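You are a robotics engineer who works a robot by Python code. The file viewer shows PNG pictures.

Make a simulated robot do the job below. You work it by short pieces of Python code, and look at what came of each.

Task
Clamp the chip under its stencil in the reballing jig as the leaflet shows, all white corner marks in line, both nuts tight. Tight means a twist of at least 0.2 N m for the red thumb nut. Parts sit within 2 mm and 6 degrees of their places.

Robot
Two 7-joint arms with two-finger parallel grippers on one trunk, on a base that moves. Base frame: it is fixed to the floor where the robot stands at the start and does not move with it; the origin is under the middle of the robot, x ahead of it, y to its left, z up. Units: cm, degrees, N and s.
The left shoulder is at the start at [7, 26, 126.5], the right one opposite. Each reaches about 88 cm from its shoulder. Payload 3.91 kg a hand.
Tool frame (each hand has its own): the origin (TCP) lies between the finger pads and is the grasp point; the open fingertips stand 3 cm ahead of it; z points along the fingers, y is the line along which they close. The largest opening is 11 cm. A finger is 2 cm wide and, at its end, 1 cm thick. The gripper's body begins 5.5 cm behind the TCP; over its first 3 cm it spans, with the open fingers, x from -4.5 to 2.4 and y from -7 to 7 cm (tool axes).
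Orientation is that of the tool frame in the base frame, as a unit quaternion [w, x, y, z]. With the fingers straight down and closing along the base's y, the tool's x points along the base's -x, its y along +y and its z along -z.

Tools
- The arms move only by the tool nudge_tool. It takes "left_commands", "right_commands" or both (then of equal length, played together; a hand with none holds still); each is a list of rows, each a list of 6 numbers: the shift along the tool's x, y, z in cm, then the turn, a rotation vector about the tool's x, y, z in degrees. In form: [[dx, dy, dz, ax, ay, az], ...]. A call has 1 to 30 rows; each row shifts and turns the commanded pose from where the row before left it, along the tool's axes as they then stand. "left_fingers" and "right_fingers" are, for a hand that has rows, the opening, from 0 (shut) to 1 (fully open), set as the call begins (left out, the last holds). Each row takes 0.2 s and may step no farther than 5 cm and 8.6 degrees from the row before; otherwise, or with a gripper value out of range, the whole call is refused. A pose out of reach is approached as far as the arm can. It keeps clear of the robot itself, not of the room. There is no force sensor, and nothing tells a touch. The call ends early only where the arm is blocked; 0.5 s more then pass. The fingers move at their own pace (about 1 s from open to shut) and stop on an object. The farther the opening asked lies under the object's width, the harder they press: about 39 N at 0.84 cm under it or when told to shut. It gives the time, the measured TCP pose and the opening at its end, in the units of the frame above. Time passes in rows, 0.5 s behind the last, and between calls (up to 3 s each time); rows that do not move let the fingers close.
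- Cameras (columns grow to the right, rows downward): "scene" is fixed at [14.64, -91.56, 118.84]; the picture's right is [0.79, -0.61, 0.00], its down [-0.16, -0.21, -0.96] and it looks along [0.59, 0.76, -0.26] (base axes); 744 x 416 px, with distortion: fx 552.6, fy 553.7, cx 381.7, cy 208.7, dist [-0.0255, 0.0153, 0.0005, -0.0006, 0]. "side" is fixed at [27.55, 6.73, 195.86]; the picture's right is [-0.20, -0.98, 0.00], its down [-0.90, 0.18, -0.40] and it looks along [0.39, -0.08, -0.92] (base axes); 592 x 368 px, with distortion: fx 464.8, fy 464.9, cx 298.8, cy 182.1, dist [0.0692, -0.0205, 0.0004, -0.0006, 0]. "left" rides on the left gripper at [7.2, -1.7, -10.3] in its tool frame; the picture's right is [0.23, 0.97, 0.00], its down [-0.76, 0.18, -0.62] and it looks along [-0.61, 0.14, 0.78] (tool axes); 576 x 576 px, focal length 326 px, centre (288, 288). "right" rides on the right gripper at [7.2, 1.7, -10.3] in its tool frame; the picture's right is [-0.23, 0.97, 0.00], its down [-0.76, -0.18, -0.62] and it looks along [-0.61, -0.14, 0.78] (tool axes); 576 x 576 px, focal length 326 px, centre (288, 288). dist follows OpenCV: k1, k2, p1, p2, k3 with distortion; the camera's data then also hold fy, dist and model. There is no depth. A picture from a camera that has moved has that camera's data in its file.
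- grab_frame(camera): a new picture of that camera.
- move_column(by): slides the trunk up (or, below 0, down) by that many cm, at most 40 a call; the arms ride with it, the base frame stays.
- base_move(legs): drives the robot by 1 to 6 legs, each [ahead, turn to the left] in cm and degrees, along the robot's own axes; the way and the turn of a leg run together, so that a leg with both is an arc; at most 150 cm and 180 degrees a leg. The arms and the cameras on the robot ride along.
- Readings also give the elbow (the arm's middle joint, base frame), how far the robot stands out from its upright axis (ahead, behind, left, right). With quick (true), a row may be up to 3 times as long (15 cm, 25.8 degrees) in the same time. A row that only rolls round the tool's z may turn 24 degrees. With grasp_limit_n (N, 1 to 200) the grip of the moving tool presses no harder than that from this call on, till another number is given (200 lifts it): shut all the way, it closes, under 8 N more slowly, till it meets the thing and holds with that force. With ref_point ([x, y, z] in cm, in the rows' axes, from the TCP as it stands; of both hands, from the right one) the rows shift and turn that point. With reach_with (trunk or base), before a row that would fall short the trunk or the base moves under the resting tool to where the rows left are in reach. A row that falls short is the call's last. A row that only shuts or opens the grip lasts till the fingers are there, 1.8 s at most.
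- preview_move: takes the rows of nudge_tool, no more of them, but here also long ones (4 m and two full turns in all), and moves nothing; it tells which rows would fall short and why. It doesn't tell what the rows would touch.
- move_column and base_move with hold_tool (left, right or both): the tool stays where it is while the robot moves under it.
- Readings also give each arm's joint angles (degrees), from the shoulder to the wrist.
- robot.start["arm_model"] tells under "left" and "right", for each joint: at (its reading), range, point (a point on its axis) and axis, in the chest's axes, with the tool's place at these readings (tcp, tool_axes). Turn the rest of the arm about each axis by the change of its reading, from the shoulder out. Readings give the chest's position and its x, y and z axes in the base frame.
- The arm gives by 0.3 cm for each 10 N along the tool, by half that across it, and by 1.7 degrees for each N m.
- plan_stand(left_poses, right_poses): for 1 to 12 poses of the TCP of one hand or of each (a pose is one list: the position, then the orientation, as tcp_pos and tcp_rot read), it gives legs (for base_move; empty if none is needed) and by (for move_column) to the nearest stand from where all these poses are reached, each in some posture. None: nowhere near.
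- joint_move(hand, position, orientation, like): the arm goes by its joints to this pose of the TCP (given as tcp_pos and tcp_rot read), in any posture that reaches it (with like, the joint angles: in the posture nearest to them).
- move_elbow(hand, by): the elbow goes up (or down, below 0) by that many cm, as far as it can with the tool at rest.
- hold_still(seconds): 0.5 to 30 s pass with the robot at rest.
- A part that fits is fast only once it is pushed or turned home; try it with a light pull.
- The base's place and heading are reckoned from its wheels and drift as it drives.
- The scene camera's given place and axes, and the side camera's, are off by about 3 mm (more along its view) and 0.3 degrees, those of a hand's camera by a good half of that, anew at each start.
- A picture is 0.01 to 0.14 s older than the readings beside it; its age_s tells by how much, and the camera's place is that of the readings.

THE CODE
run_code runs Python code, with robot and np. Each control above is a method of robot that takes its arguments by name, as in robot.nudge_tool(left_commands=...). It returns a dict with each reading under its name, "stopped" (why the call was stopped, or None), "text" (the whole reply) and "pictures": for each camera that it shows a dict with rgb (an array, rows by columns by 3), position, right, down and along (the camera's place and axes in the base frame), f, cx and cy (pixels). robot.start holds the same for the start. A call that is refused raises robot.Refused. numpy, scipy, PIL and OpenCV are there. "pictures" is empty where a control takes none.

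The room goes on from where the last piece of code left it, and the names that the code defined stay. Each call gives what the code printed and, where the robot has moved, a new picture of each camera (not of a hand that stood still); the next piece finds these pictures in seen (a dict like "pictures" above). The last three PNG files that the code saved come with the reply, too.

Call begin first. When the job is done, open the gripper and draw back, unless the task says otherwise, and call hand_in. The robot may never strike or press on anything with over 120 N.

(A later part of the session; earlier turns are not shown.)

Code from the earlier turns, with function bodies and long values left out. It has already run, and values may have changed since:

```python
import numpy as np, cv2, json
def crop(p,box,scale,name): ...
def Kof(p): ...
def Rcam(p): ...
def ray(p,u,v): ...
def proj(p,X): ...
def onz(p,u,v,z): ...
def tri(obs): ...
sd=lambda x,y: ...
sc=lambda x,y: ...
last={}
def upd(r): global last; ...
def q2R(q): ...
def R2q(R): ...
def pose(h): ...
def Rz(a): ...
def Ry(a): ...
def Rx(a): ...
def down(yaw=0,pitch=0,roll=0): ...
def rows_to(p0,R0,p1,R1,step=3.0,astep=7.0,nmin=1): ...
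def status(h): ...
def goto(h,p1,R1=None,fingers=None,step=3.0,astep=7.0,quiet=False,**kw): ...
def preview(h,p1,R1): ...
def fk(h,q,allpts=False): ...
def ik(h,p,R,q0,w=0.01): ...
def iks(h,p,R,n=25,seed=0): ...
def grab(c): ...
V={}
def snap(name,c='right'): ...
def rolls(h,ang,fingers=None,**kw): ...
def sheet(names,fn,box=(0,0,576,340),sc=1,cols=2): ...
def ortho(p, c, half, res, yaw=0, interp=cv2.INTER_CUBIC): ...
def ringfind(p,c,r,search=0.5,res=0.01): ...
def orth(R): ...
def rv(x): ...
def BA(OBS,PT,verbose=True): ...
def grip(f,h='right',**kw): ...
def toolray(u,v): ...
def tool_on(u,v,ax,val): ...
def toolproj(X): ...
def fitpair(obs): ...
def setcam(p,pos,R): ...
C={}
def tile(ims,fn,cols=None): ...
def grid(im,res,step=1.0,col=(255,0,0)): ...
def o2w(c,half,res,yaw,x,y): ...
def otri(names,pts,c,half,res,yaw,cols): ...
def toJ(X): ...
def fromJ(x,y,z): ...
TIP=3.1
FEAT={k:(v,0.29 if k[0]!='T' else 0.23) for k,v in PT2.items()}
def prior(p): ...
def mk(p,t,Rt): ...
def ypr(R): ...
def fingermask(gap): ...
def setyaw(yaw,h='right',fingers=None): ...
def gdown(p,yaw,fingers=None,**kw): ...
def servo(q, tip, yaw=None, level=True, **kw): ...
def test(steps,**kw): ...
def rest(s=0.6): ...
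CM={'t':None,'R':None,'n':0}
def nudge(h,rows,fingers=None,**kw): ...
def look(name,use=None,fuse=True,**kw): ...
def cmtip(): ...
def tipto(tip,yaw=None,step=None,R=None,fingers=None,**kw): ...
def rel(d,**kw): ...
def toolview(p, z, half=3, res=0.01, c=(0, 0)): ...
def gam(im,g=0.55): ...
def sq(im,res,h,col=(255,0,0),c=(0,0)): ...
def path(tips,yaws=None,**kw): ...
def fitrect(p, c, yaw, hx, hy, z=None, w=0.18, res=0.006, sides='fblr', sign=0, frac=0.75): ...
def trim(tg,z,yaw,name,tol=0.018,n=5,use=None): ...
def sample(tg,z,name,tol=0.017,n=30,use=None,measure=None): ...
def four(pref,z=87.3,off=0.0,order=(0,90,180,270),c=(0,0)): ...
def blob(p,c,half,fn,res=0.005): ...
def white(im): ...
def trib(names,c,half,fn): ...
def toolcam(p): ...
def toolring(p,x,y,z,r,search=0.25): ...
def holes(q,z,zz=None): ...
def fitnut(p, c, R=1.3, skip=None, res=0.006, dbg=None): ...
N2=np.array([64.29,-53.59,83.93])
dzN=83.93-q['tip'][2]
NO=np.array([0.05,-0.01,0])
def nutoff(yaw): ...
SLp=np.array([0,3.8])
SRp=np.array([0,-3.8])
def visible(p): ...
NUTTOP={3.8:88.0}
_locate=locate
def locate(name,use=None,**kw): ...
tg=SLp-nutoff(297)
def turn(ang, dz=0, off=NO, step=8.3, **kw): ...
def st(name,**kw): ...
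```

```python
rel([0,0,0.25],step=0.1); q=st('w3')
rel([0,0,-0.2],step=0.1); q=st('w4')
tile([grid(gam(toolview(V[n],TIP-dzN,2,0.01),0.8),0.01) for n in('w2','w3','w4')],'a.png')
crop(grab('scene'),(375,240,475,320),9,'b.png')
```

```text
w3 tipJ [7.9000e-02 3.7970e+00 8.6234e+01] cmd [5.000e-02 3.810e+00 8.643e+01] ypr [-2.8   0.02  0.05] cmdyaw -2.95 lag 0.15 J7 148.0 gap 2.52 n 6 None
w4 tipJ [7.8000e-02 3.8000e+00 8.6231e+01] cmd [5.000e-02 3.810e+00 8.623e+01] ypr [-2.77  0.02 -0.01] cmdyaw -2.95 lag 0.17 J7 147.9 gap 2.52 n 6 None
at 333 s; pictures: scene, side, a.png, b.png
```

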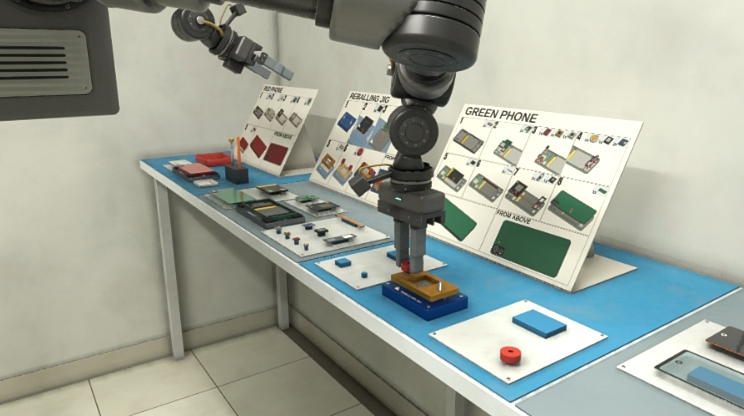

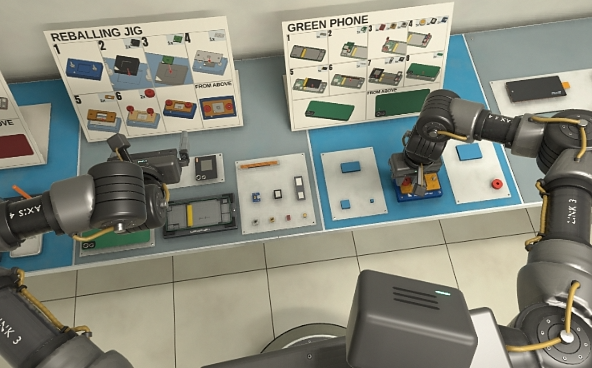

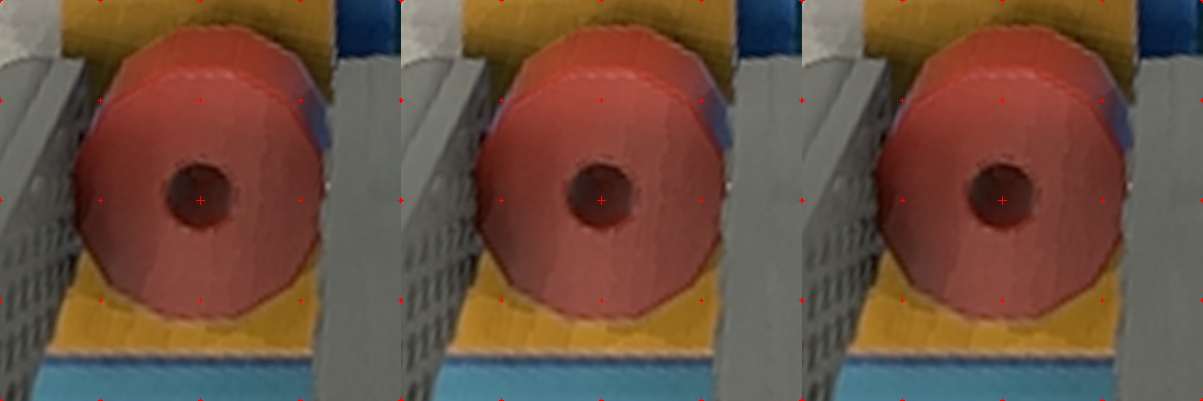

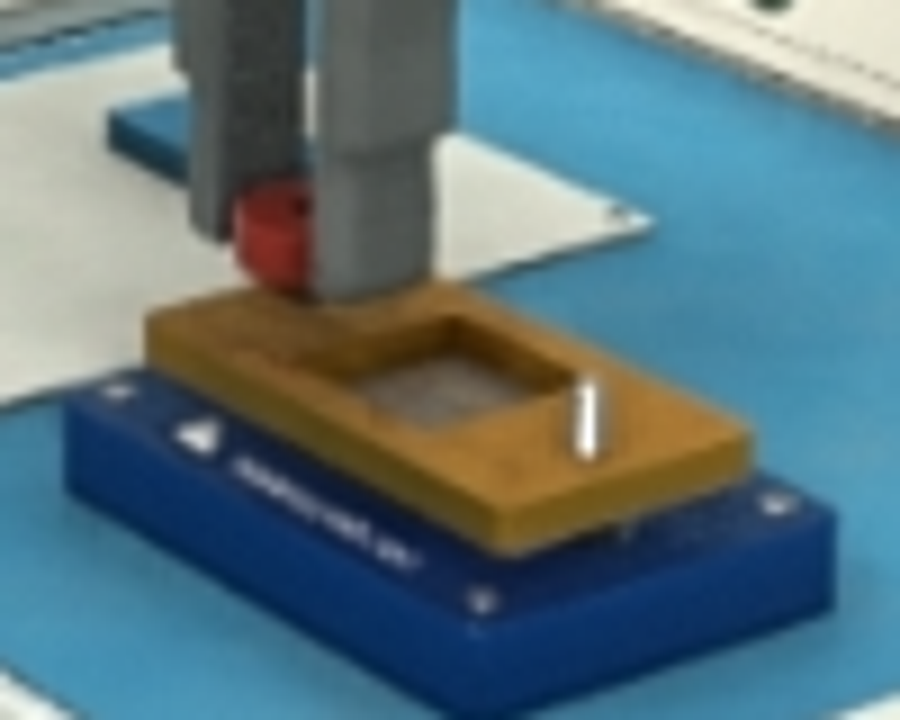

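```python
def nutphase(name,dz):
    p=toolcam(V[name]); h,ph,x=fitnut(p,np.array([0,0,-(TIP-dz)]),skip=lambda a: abs(abs((a+180)%360-180)-90)<18)
    return h[:2].round(2),round((ph-15+15)%30-15,1),x   # 0 = flats square to the fingers
def regrip(S,z,yaw,force,name='rg'):
    grip(0.32); setyaw(yaw); CM['n']=0; tipto(fromJ(*S,z),yaw); q=look(name,verbose=False); tipto(fromJ(*S,z),yaw); q=look(name,verbose=False)
    top=NUTTOP[S[1]]; h,ph,x=fitnut(q,fromJ(*S,top)); d=(ph-15-ypr(q['R'])[0]+15)%30-15
    print('before grip: tip',toJ(q['tip']).round(3),'nut',toJ(h).round(3),'flat offset',round(d,1),'J7',q['J'][6])
    if abs(d)>2: tipto(fromJ(*S,z),yaw+d)
    grip(0,grasp_limit_n=force); return st(name+'c')
NO0=np.zeros(3)
NUTTOP[3.8]=87.13
q=regrip(SLp,86.28,297,7); z0=q['tip'][2]; dz=87.13-z0; print(nutphase('rgc',dz))
for i in range(3):
    turn(100,0.04,NO0); q=st('w%d'%i); print('   ',nutphase('w%d'%i,dz))
tile([grid(gam(toolview(V[n],TIP-dz,2,0.01),0.8),0.01) for n in('rgc','w0','w1','w2')],'a.png',2)
```

```text
before grip: tip [-1.8000e-02  3.8170e+00  8.6301e+01] nut [3.500e-02 3.712e+00 8.713e+01] flat offset 7.0 J7 -142.6
rgc tipJ [-4.100e-02  3.837e+00  8.633e+01] cmd [ 0.    3.8  86.28] ypr [-5.589e+01  1.000e-02 -3.000e-02] cmdyaw -55.96 lag 0.07 J7 -149.5 gap 2.52 n 9 None
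(array([-0.14,  0.02]), np.float64(10.8), array([ 1.28e+00,  1.00e-03, -5.40e-02,  7.00e-03, -9.00e-03]))
w0 tipJ [4.0000e-02 3.8260e+00 8.6319e+01] cmd [ 0.    3.8  86.24] ypr [-156.34   -0.25    0.23] cmdyaw -155.96 lag -0.38 J7 -54.4 gap 2.51 n 4 None
    (array([-0.13,  0.01]), np.float64(-0.6), array([ 1.365e+00, -1.300e-01,  2.600e-02, -7.000e-03,  1.000e-03]))
w1 tipJ [-1.6000e-02  3.8920e+00  8.6244e+01] cmd [ 0.   3.8 86.2] ypr [1.0401e+02 3.0000e-02 1.0000e-01] cmdyaw 104.04 lag -0.03 J7 43.2 gap 2.46 n 3 None
    (array([-0.01,  0.01]), np.float64(1.0), array([ 1.249, -0.015,  0.002, -0.019, -0.004]))
w2 tipJ [-3.3000e-02  3.7930e+00  8.6193e+01] cmd [ 0.    3.8  86.16] ypr [ 4.11  0.13 -0.02] cmdyaw 4.04 lag 0.08 J7 142.3 gap 2.38 n 5 None
    (array([-0.11,  0.02]), np.float64(7.5), array([ 1.288,  0.08 , -0.038,  0.   , -0.066]))
at 352 s; pictures: scene, right, side, a.png
```

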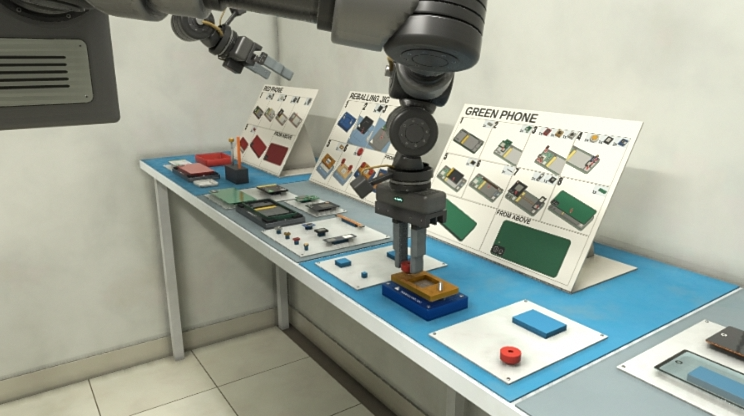

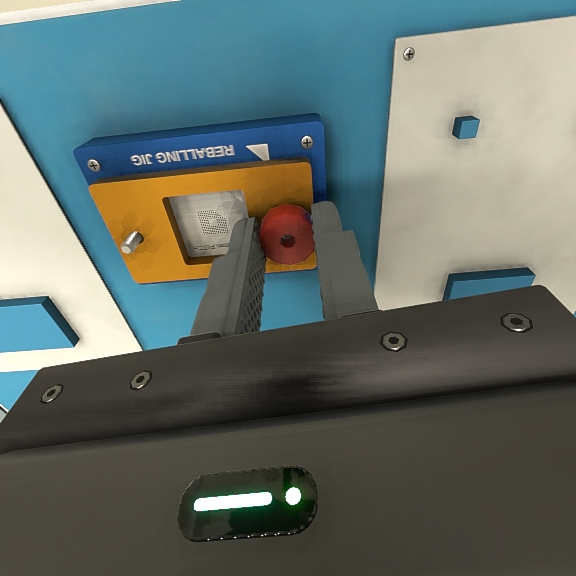

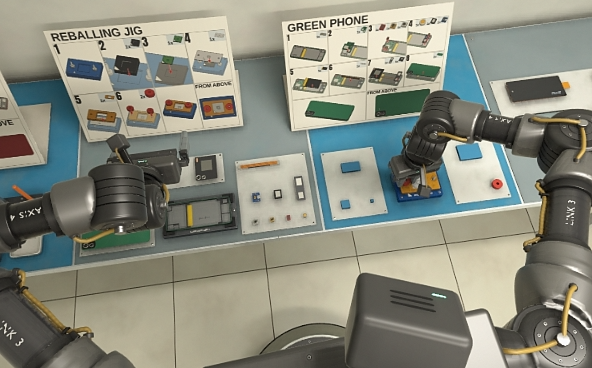

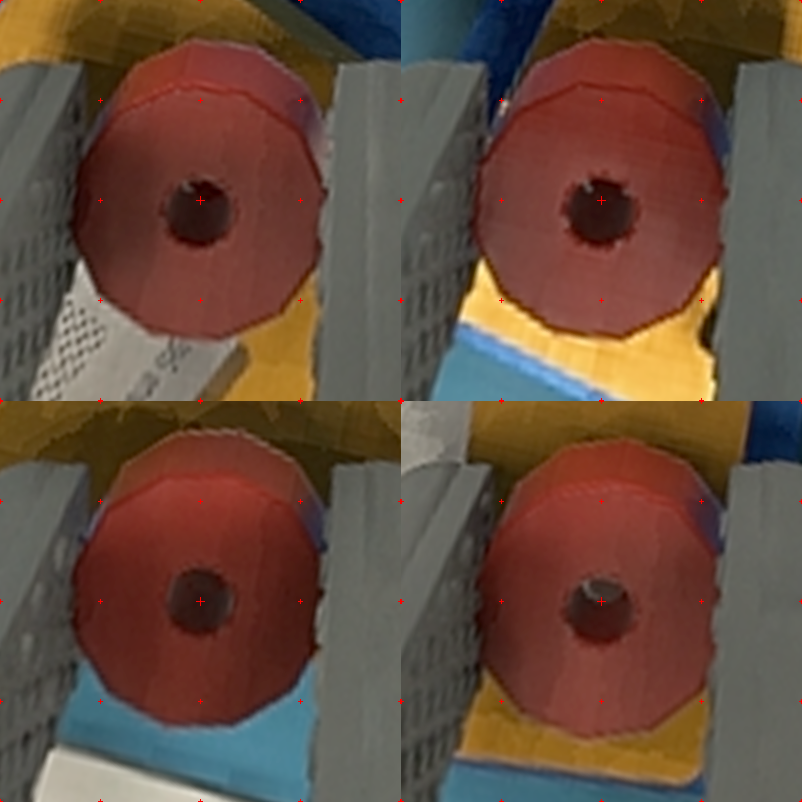

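```python
from scipy.optimize import minimize
from scipy.ndimage import map_coordinates
def fitpoly(p,c,res=0.008,ret=False):
    h,_=ringfind(p,c,0.33,0.4)
    im=ortho(p,h,1.7,res,0); n=(im.shape[0]-1)/2
    lab=cv2.GaussianBlur(cv2.cvtColor(im,cv2.COLOR_RGB2LAB).astype(np.float32),(0,0),2.0)
    gx=np.stack([cv2.Sobel(lab[...,k],cv2.CV_32F,0,1) for k in range(3)],-1); gy=np.stack([cv2.Sobel(lab[...,k],cv2.CV_32F,1,0) for k in range(3)],-1)
    cam=p['position']-h; ca=np.degrees(np.arctan2(cam[1],cam[0]))
    t=np.linspace(-0.3,0.3,7)
    def score(x):
        a=np.radians(x[3]+15+30*np.arange(12)); nx,ny=np.cos(a)[:,None],np.sin(a)[:,None]
        X=x[0]+x[2]*nx-t*ny; Y=x[1]+x[2]*ny+t*nx; co=[(n-X/res).ravel(),(n-Y/res).ravel()]
        g=0
        for k in range(3): g=g+(map_coordinates(gx[...,k],co,order=1).reshape(12,-1)*nx+map_coordinates(gy[...,k],co,order=1).reshape(12,-1)*ny)**2
        w=np.where(np.abs((np.degrees(a)-ca+180)%360-180)>80,1,0.3)[:,None]
        return -(w*g**0.35).sum()/w.sum()+ ((x[0]**2+x[1]**2)/0.05**2+((x[2]-1.24)/0.04)**2)*0.5
    best=min((minimize(score,[0,0,1.24,ph],method='Nelder-Mead',options=dict(xatol=.002,fatol=.01,initial_simplex=np.array([0,0,1.24,ph])+np.vstack([np.zeros(4),np.diag([.02,.02,.02,3])]))) for ph in(0,7.5,15,22.5)),key=lambda r:r.fun)
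    x=best.x; cc=h+[x[0],x[1],0]
    if ret:
        im=gam(im,0.8).copy()
        for a in np.radians(x[3]+30*np.arange(12)):
            R=x[2]/np.cos(np.radians(15)); cv2.circle(im,(int(round(n-(x[1]+R*np.sin(a))/res)),int(round(n-(x[0]+R*np.cos(a))/res))),2,(0,255,0),-1)
        return cc,x[3]%30,x[2],im
    return cc,x[3]%30,x[2]
def nutmeas(S,names):
    ob=[];ims=[];phs=[]
    for n in names:
        cc,ph,r,im=fitpoly(C[n],fromJ(*S,NUTTOP[S[1]]),ret=True); ob.append((C[n],*proj(C[n],cc)[0])); ims.append(im); phs.append(round(ph,1))
    X,e=tri(ob); print('nut top',toJ(X).round(3),'phases',phs,'res',np.abs(e).max()); return X,phs,ims
def windback(S,yaws=(4,94,184,274),pref='b'):
    grip(0.33); names=[]
    for y in yaws:
        setyaw(y); CM['n']=0; look(pref+str(y),verbose=False); names.append(pref+str(y))
    return nutmeas(S,names)
X,phs,ims=windback(SLp); tile(ims,'a.png',2)
crop(grab('scene'),(375,240,475,320),9,'b.png')
```

```text
nut top [-3.0000e-03  3.8130e+00  8.7142e+01] phases [np.float64(26.0), np.float64(25.8), np.float64(26.1), np.float64(26.7)] res 0.8
at 360 s; pictures: scene, right, side, a.png, b.png
```

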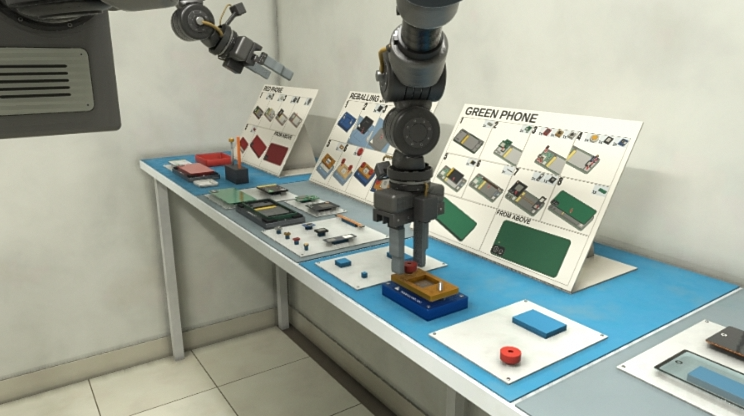

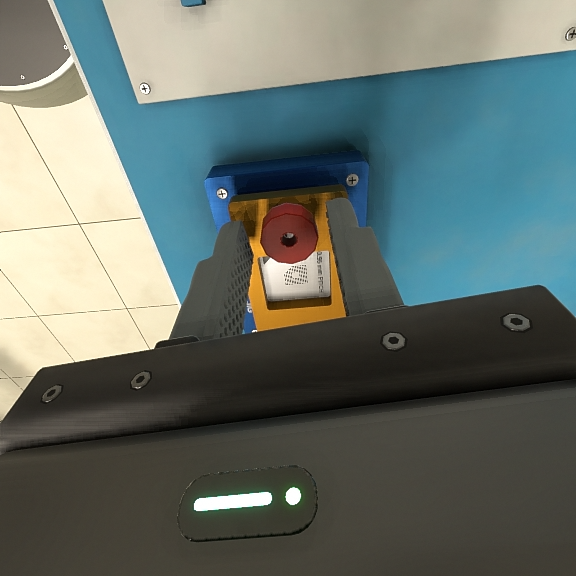

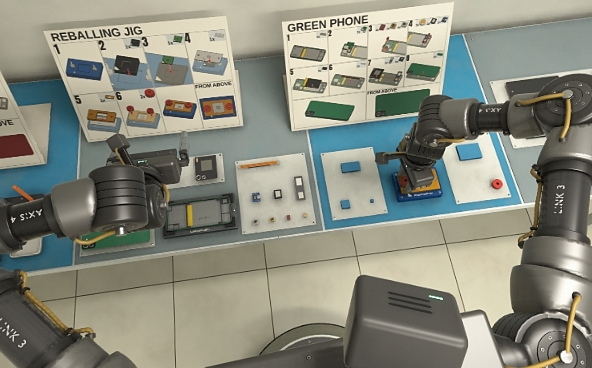

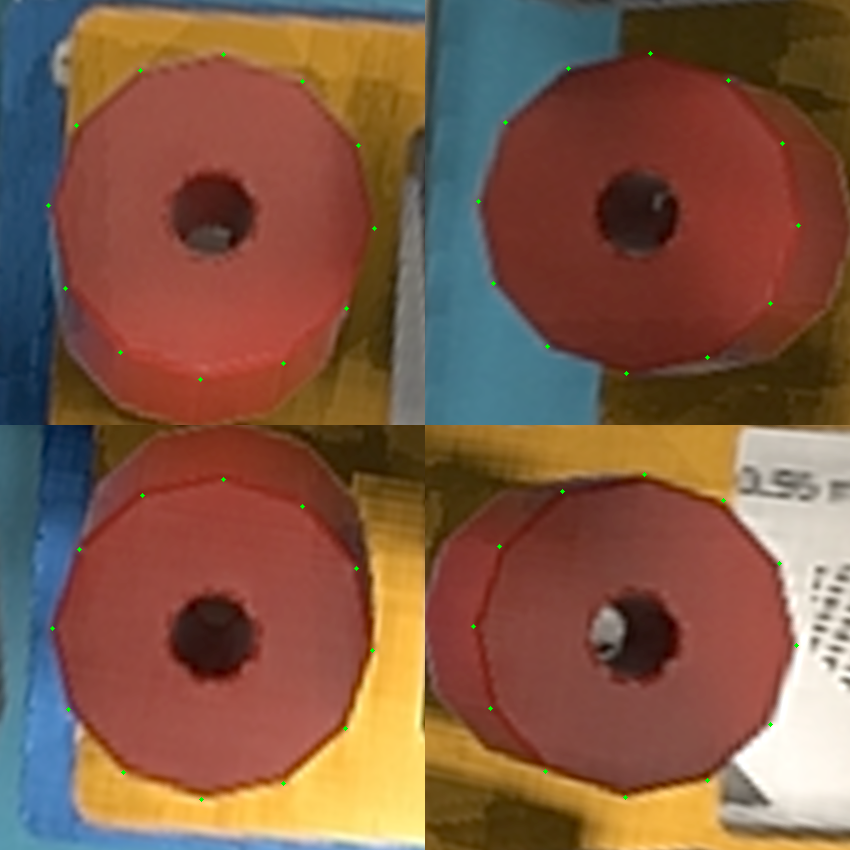

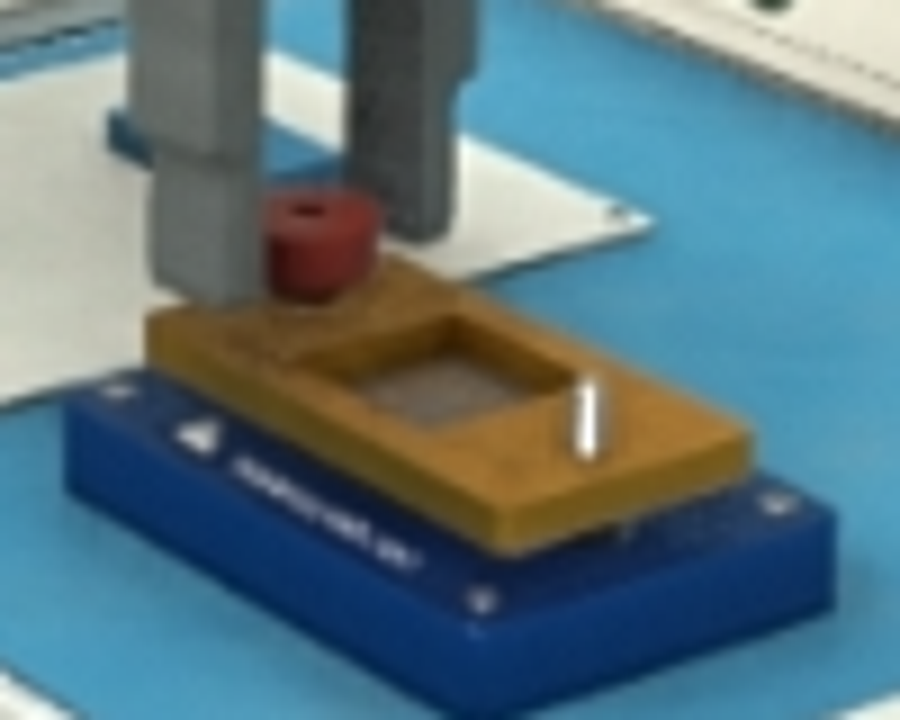

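```python
def nutone(name,S,ret=False):
    q=C[name]; out=fitpoly(q,fromJ(*S,NUTTOP[S[1]]),ret=ret); cc,ph,r=out[:3]
    o=q['position']; d=cc-o; A=fromJ(*S,0); s_=((A-o)[:2]@d[:2])/(d[:2]@d[:2]); X=o+s_*d
    rel_=(ph-15-ypr(q['R'])[0]+15)%30-15
    print('   ',name,'top z',X[2].round(3),'side',np.linalg.norm((X-A)[:2]).round(3),'phase',round(ph,1),'in tool',round(rel_,1),'r',round(r,3),'gap',q['gap'])
    return (X[2],ph,rel_)+((out[3],) if ret else ())
ims=[nutone(n,SLp,True)[3] for n in('u4','w3','w4','rg','rgc','w0','w1','w2','b4')]
tile(ims,'a.png',3)
```

```text
u4 top z 87.298 side 0.01 phase 11.8 in tool -0.3 r 1.271 gap 2.52
    w3 top z 87.15 side 0.002 phase 13.3 in tool 1.1 r 1.269 gap 2.52
    w4 top z 87.149 side 0.001 phase 13.9 in tool 1.7 r 1.268 gap 2.52
    rg top z 87.259 side 0.006 phase 12.9 in tool 1.0 r 1.266 gap 3.53
    rgc top z 87.252 side 0.003 phase 13.2 in tool -5.9 r 1.266 gap 2.52
    w0 top z 87.23 side 0.005 phase 5.9 in tool -2.8 r 1.266 gap 2.51
    w1 top z 87.186 side 0.01 phase 28.9 in tool -0.1 r 1.259 gap 2.46
    w2 top z 87.13 side 0.003 phase 25.9 in tool 6.8 r 1.233 gap 2.38
    b4 top z 87.065 side 0.011 phase 26.0 in tool 6.8 r 1.261 gap 3.69
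at 360 s; pictures: a.png
```

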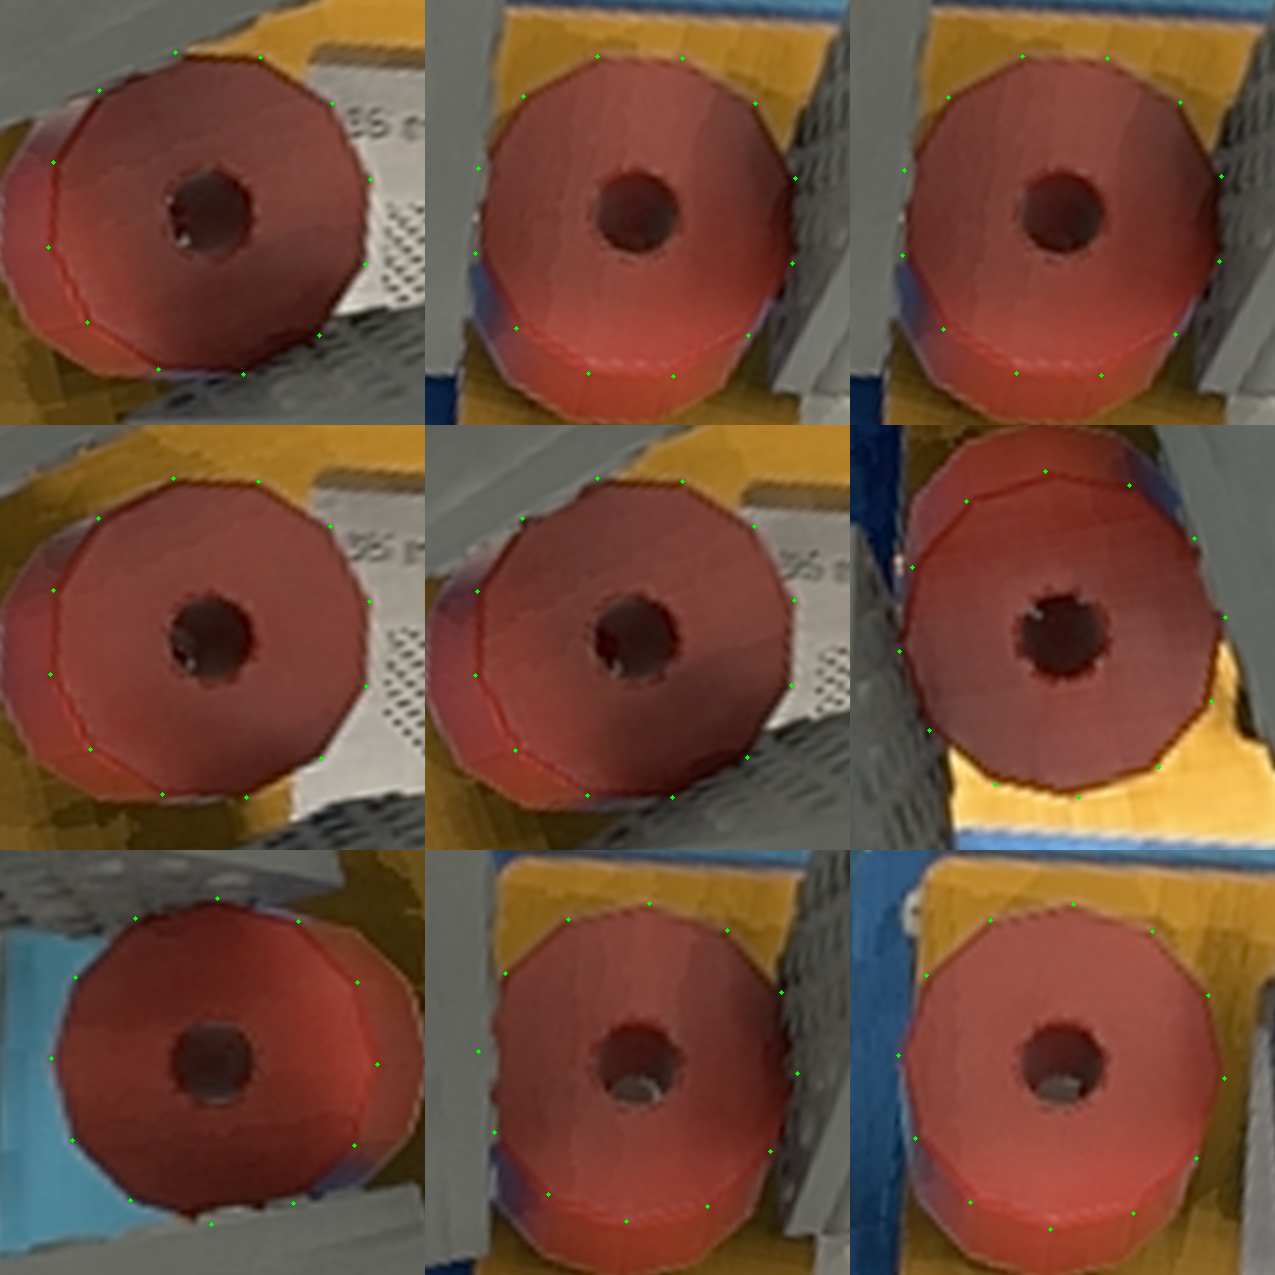

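```python
def stroke(S,ztip,force,phase,chunks=(100,100,100),pitch=0.125,ymax=303):
    yaw=(phase-15-ymax)%30-30+ymax+0.0
    if last['right_finger_gap']<3.2: grip(0.33)
    setyaw(yaw); CM['n']=0; tipto(fromJ(*S,ztip),yaw); look('rg',verbose=False); tipto(fromJ(*S,ztip),yaw); look('rg',verbose=False)
    grip(0,grasp_limit_n=force); q=st('rgc'); z,ph,r0=nutone('rgc',S)
    for i,a in enumerate(chunks):
        turn(a,pitch*a/360,NO0); q=st('w%d'%i); z,ph,r1=nutone('w%d'%i,S); d=(r1-r0+15)%30-15; print('    slip',round(d,1)); r0=r1
    return ph
NUTTOP[3.8]=87.14
ph=stroke(SLp,86.25,12,26.1)
X,phs,ims=windback(SLp,(4,94,184,274)); NUTTOP[3.8]=X[2]; tile(ims,'a.png',2)
```

```text
rgc tipJ [-1.6000e-02  3.8150e+00  8.6168e+01] cmd [2.7000e-02 3.8050e+00 8.6227e+01] ypr [-7.894e+01  1.000e-01 -2.000e-02] cmdyaw -78.91 lag -0.03 J7 -125.8 gap 2.42 n 7 None
    rgc top z 87.157 side 0.01 phase 27.1 in tool 1.1 r 1.256 gap 2.42
w0 tipJ [1.6000e-02 3.7940e+00 8.6142e+01] cmd [2.7000e-02 3.8050e+00 8.6192e+01] ypr [-1.7899e+02  1.5000e-01 -9.0000e-02] cmdyaw -178.91 lag -0.07 J7 -31.8 gap 2.41 n 5 None
    w0 top z 87.185 side 0.011 phase 16.9 in tool 0.8 r 1.232 gap 2.41
    slip -0.2
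w1 tipJ [3.6000e-02 3.7760e+00 8.6105e+01] cmd [2.7000e-02 3.8050e+00 8.6157e+01] ypr [80.73 -0.09  0.33] cmdyaw 81.09 lag -0.35 J7 67.0 gap 2.37 n 4 None
    w1 top z 87.14 side 0.044 phase 12.0 in tool 6.3 r 1.223 gap 2.37
    slip 5.4
w2 tipJ [-1.8000e-02  3.7970e+00  8.6072e+01] cmd [2.7000e-02 3.8050e+00 8.6123e+01] ypr [-19.01  -0.16  -0.09] cmdyaw -18.91 lag -0.1 J7 166.5 gap 2.37 n 6 None
    w2 top z 87.068 side 0.007 phase 2.5 in tool 6.5 r 1.216 gap 2.37
    slip 0.2
nut top [1.2000e-02 3.8090e+00 8.7055e+01] phases [np.float64(3.6), np.float64(2.2), np.float64(3.5), np.float64(4.3)] res 1.0
at 384 s; pictures: scene, side, a.png
```

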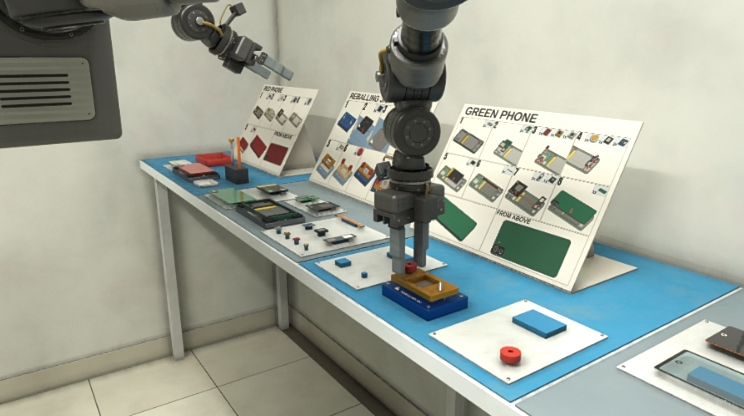

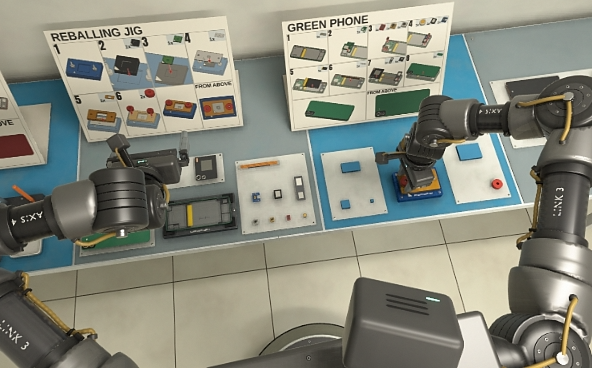

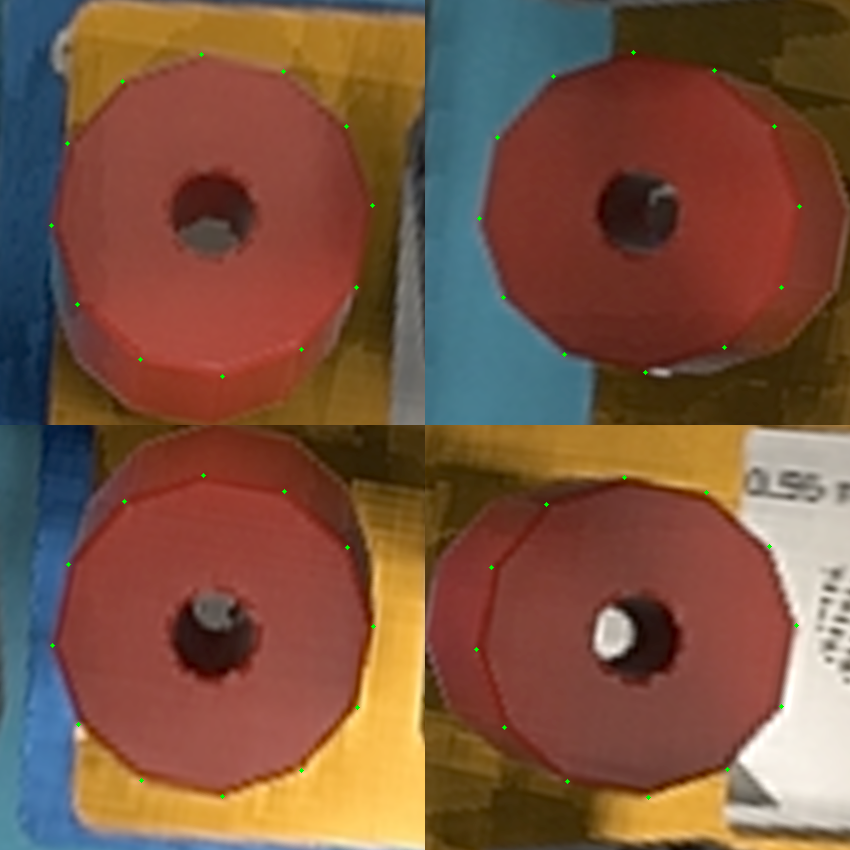

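```python
ph=stroke(SLp,86.17,12,3.4,chunks=(105,75,105),pitch=0.1,ymax=312)
X,phs,ims=windback(SLp,(4,94,184,274)); NUTTOP[3.8]=X[2]; tile(ims,'a.png',2); PHL=np.median(phs)
print(last['chest position'],last['left_tcp_pos'])
crop(grab('scene'),(375,240,475,320),9,'b.png')
```

```text
rgc tipJ [-1.0000e-03  3.7480e+00  8.6196e+01] cmd [2.8000e-02 3.7840e+00 8.6204e+01] ypr [-71.35  -0.23  -0.22] cmdyaw -71.5 lag 0.15 J7 -134.3 gap 2.43 n 8 None
    rgc top z 87.057 side 0.012 phase 3.3 in tool -0.4 r 1.252 gap 2.43
w0 tipJ [-3.9000e-02  3.7900e+00  8.6211e+01] cmd [2.8000e-02 3.7850e+00 8.6175e+01] ypr [-176.86    0.25   -0.26] cmdyaw -176.5 lag -0.36 J7 -34.5 gap 2.42 n 5 None
    w0 top z 87.116 side 0.017 phase 18.3 in tool 0.2 r 1.227 gap 2.42
    slip 0.5
w1 tipJ [2.700e-02 3.858e+00 8.618e+01] cmd [2.8000e-02 3.7850e+00 8.6154e+01] ypr [ 1.0845e+02  5.0000e-01 -1.0000e-01] cmdyaw 108.5 lag -0.05 J7 39.7 gap 2.41 n 3 None
    w1 top z 87.087 side 0.036 phase 0.8 in tool -2.7 r 1.229 gap 2.41
    slip -2.9
w2 tipJ [2.800e-02 3.804e+00 8.614e+01] cmd [2.8000e-02 3.7850e+00 8.6125e+01] ypr [ 3.43 -0.24  0.14] cmdyaw 3.5 lag -0.08 J7 144.0 gap 2.4 n 5 None
    w2 top z 86.924 side 0.006 phase 16.0 in tool -2.4 r 1.252 gap 2.4
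    slip 0.3
nut top [3.0000e-03 3.8090e+00 8.6988e+01] phases [np.float64(15.7), np.float64(16.6), np.float64(15.7), np.float64(14.5)] res 1.1
[18.37, -0.0, 127.96] [74.15, 25.98, 115.93]
at 407 s; pictures: scene, side, a.png, b.png
```

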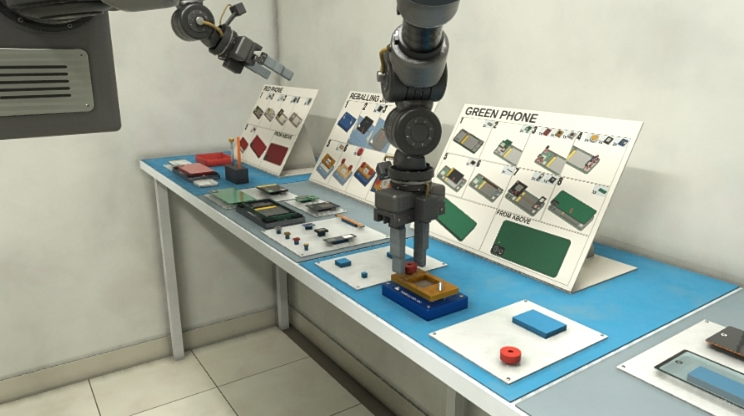

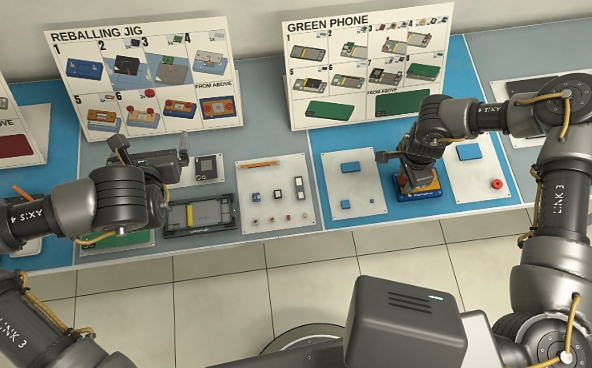

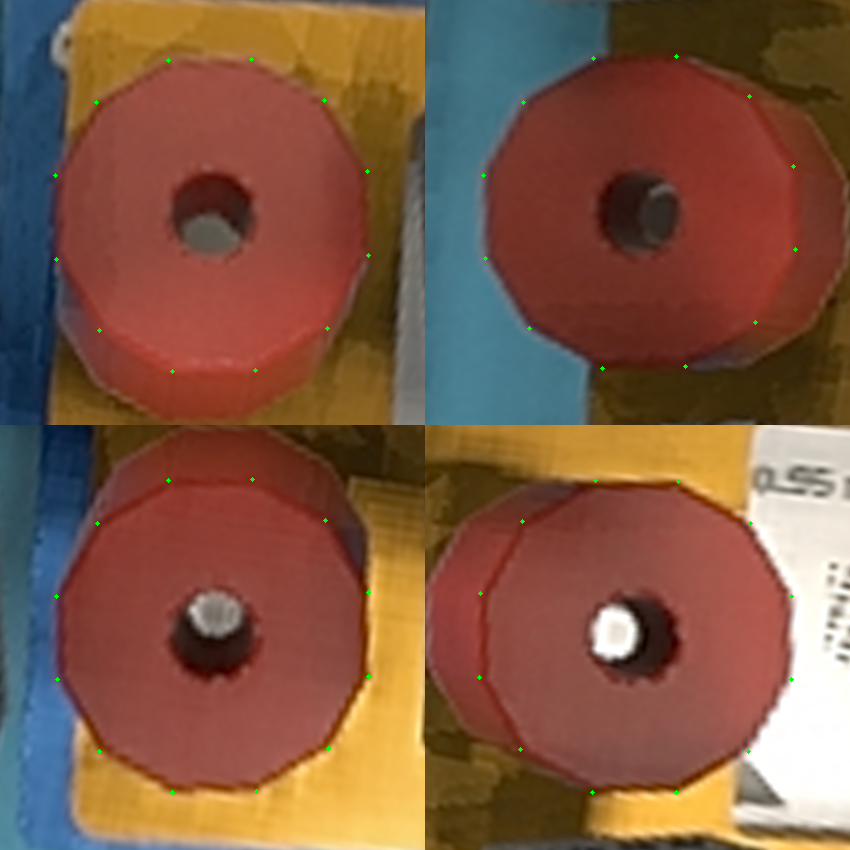

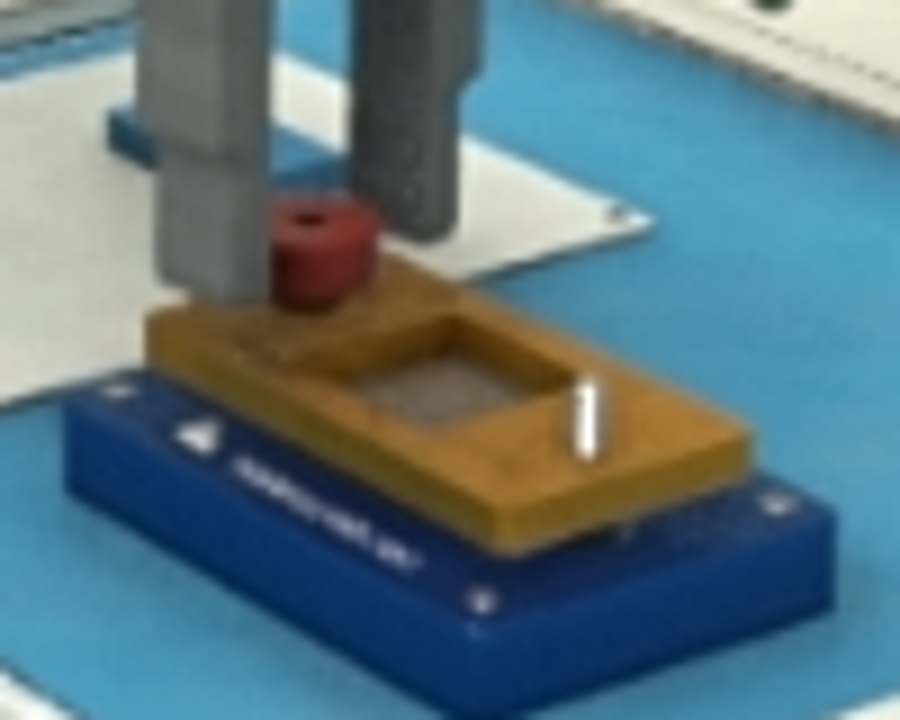

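```python
rel([0,0,2.6]); tipto([N2[0],N2[1],88.6],253.3); tipto([N2[0],N2[1],84.4],253.3); CM['n']=0; q=look('o0'); status('right')
cc,ph,r,im=fitpoly(q,N2,ret=True); print(cc,ph,r); tile([im],'a.png')
```

```text
o0 tip [ 64.287 -53.525  84.379] J [ -2.95  -20.377  84.379] ypr [-1.0691e+02 -9.0000e-02  1.2000e-01] corr [-0.03  0.01  0.01  0.    0.01 -0.01] {'TR4': [-0.3, 0.1]}
right t 412.3 pos [ 64.29 -53.55  87.47] yaw,pitch,roll [-1.0683e+02 -2.0000e-02  1.6000e-01] gap 3.62 J [87.6, 61.6, -123.5, 85.2, -54.3, 1.7, -138.6] stopped None
[ 64.33649118 -53.51749017  83.93      ] 28.51539601628551 1.265660755774091
at 412 s; pictures: scene, right, side, a.png
```

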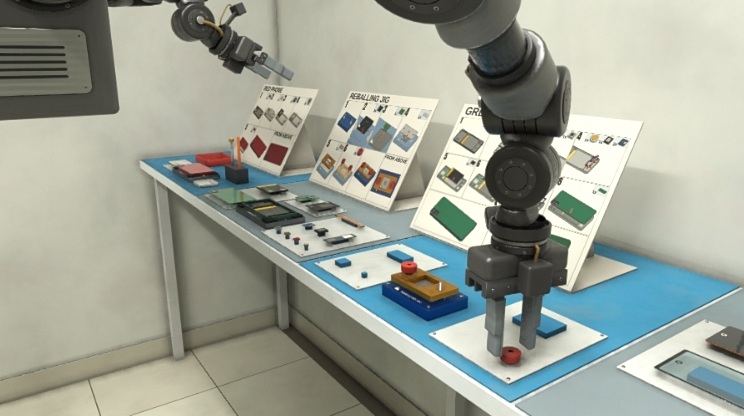

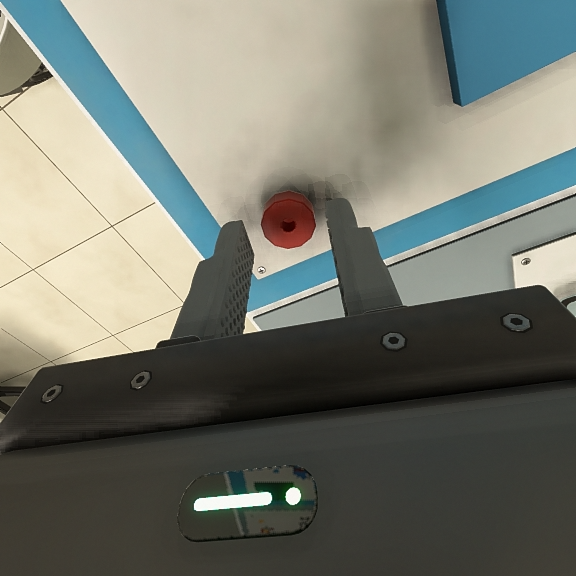

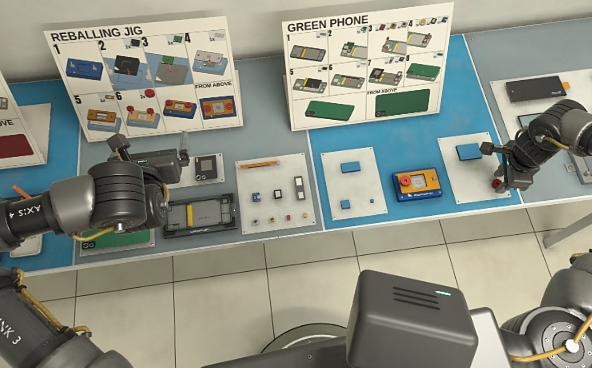

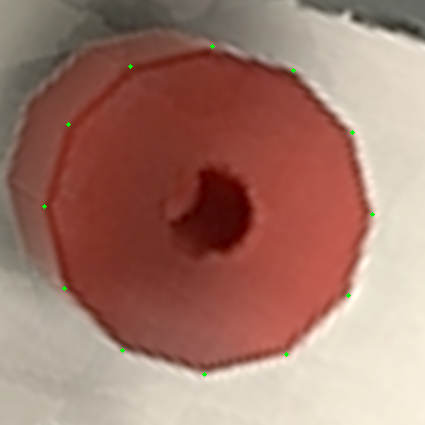

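```python
tipto([cc[0]-0.01,cc[1]-0.02,83.1],253.4); q=look('o1'); c2,ph,r=fitpoly(q,N2); print(c2,ph)
assert np.linalg.norm(c2[:2]-q['tip'][:2])<0.2
print(grip(0.29)); print(grip(0,grasp_limit_n=15)); q=look('o2',fuse=False); dzN=83.93-q['tip'][2]; print(dzN)
rel([0,0,0.5],step=0.25); rel([0,0,2.0]); q=look('o3')
ims=[]
for n in('o2','o3'):
    c,ph,r,im=fitpoly(toolcam(V[n]),np.array([0,0,-(TIP-dzN)]),ret=True); print(c,ph,r); ims.append(im)
NO=np.array([c[0],-c[1],0]); tile(ims,'a.png')
```

```text
o1 tip [ 64.333 -53.571  83.102] J [ -2.902 -20.42   83.102] ypr [-1.0646e+02 -5.0000e-02  6.0000e-02] corr [-0.03 -0.03  0.04 -0.01  0.01  0.  ] {'TR4': [-0.1, 0.4]}
[ 64.36245323 -53.48257626  83.93      ] 28.518377402313458
3.31
2.42
o2 tip [ 64.367 -53.517  83.025] J [ -2.871 -20.364  83.025] ypr [-1.0646e+02 -7.0000e-02  6.0000e-02] corr [0. 0. 0. 0. 0. 0.] {}
   meas-cmd [ 0.037  0.038 -0.076] [ 0.03 -0.05  0.07]
0.9051939385943228
o3 tip [ 64.338 -53.624  85.583] J [ -2.893 -20.472  85.583] ypr [-1.0645e+02 -9.0000e-02  6.0000e-02] corr [0. 0. 0. 0. 0. 0.] {}
[ 9.44281581e-02 -2.09469918e-03 -2.19480606e+00] 15.478799687789495 1.2556344949833913
[ 9.59986767e-02  3.59235009e-04 -2.19480606e+00] 15.618923311547157 1.2549842315065622
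at 418 s; pictures: scene, right, side, a.png
```

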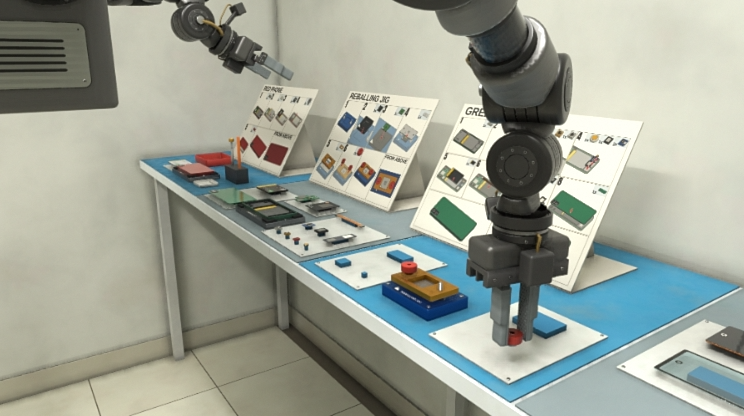

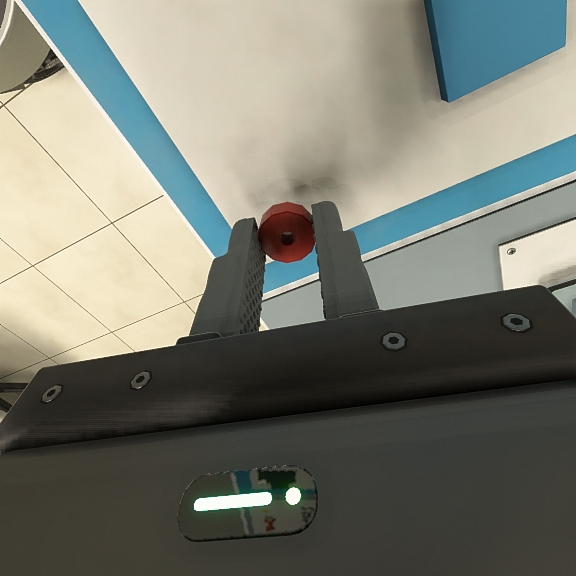

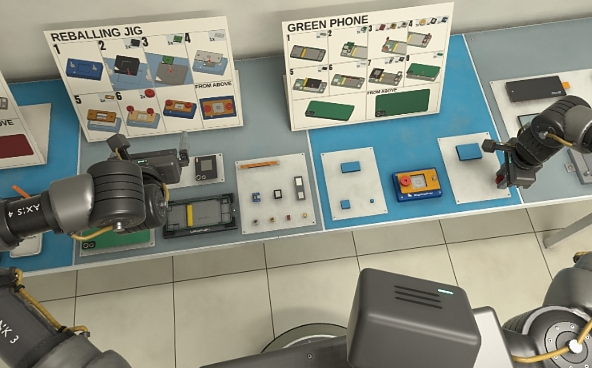

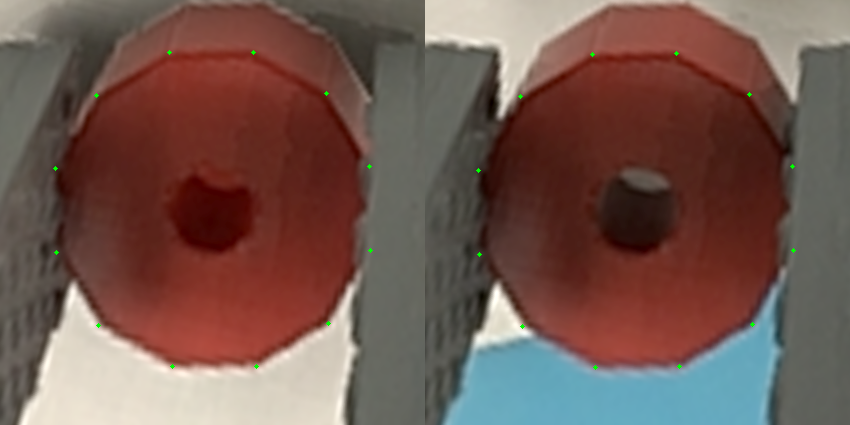

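```python
NO=np.array([0.08,0,0]); NUTTOP[-3.8]=88.2
Y0=292; tg=SRp-nutoff(Y0)
rel([0,0,3.0]); tipto(fromJ(*SRp,88.5),253.4); tipto(fromJ(*tg,88.0),Y0); q=look('v0'); status('right')
tipto(fromJ(*tg,87.5),Y0); q=look('v1')
q=trim(tg,87.3,Y0,'v2',tol=0.035,n=4)
for z in(87.0,86.75,86.55,86.4,86.22):
    tipto(fromJ(*tg,z),step=0.1); q=look('v3',fuse=False)
    if q['tip'][2]>z+0.12: print('stopped'); break
tile([grid(gam(toolview(V[n],TIP-dzN,2,0.007),0.8),0.007) for n in('v2','v3')],'a.png')
```

```text
v0 tip [ 68.155 -37.187  88.047] J [-2.3000e-02 -3.8440e+00  8.8047e+01] ypr [-68.24  -0.08   0.07] corr [-0.01 -0.04  0.03 -0.03  0.01  0.01] {'TR1': [-0.2, 0.5]}
right t 423.0 pos [ 68.21 -37.17  91.1 ] yaw,pitch,roll [-6.824e+01 -6.000e-02  9.000e-02] gap 2.42 J [92.5, 45.6, -122.6, 97.5, -59.1, -2.1, -151.0] stopped None
v1 tip [ 68.284 -37.254  87.488] J [ 0.11  -3.904 87.488] ypr [-6.779e+01 -1.200e-01  2.000e-02] corr [-0.03  0.01  0.    0.    0.01 -0.01] {'TR1': [-0.3, -0.1]}
v2 tip [ 68.235 -37.164  87.361] J [ 5.6000e-02 -3.8170e+00  8.7361e+01] ypr [-67.76  -0.14   0.  ] corr [-0.04 -0.04  0.04 -0.02  0.03  0.  ] {'TR1': [-0.4, 0.4]}
v2 tip [ 68.236 -37.16   87.363] J [ 5.6000e-02 -3.8130e+00  8.7363e+01] ypr [-6.777e+01 -1.400e-01  1.000e-02] corr [-0.04 -0.03  0.03 -0.02  0.03 -0.  ] {'TR1': [-0.4, 0.4]}
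v2 tip [ 68.184 -37.343  87.257] J [ 1.5000e-02 -3.9990e+00  8.7257e+01] ypr [-68.35   0.1   -0.43] corr [ 0.03 -0.   -0.01 -0.   -0.02  0.01] {'TR1': [0.3, 0.0]}
v2 tip [ 68.297 -37.223  87.186] J [ 0.121 -3.872 87.186] ypr [-68.34  -0.11   0.  ] corr [-0.03  0.04 -0.02  0.02  0.01 -0.02] {'TR1': [-0.2, -0.4]}
v3 tip [ 68.17  -37.258  86.983] J [-4.0000e-03 -3.9140e+00  8.6983e+01] ypr [-6.833e+01 -8.000e-02  3.000e-02] corr [ 0.   -0.02  0.01 -0.01  0.    0.01] {'TR1': [0.0, 0.2]}
   meas-cmd [-0.04  -0.039 -0.017] [ 0.05 -0.02 -0.19]
v3 tip [ 68.218 -37.281  86.717] J [ 4.5000e-02 -3.9350e+00  8.6717e+01] ypr [-6.834e+01 -5.000e-02  5.000e-02] corr [-0.03  0.04 -0.02  0.02  0.01 -0.02] {'TR1': [-0.2, -0.4]}
   meas-cmd [ 0.007 -0.063 -0.033] [ 0.03 -0.04 -0.2 ]
v3 tip [ 68.292 -37.251  86.506] J [ 0.117 -3.9   86.506] ypr [-67.87   0.12   0.19] corr [-0.    0.03 -0.02  0.02 -0.01 -0.01] {'TR1': [0.0, -0.3]}
   meas-cmd [ 0.082 -0.032 -0.044] [-0.08 -0.24  0.26]
v3 tip [ 68.235 -37.233  86.336] J [ 6.0000e-02 -3.8860e+00  8.6336e+01] ypr [-6.808e+01  1.500e-01  4.000e-02] corr [ 0.   -0.01  0.01 -0.01  0.    0.01] {'TR1': [0.0, 0.2]}
   meas-cmd [ 0.025 -0.015 -0.064] [-0.17 -0.11  0.06]
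v3 tip [ 68.223 -37.239  86.341] J [ 4.8000e-02 -3.8920e+00  8.6341e+01] ypr [-6.807e+01  6.000e-02  1.100e-01] corr [-0.   -0.02  0.02 -0.01  0.01  0.01] {'TR1': [-0.1, 0.3]}
   meas-cmd [ 0.013 -0.02   0.121] [-0.06 -0.14  0.06]
stopped
at 435 s; pictures: scene, right, side, a.png
```

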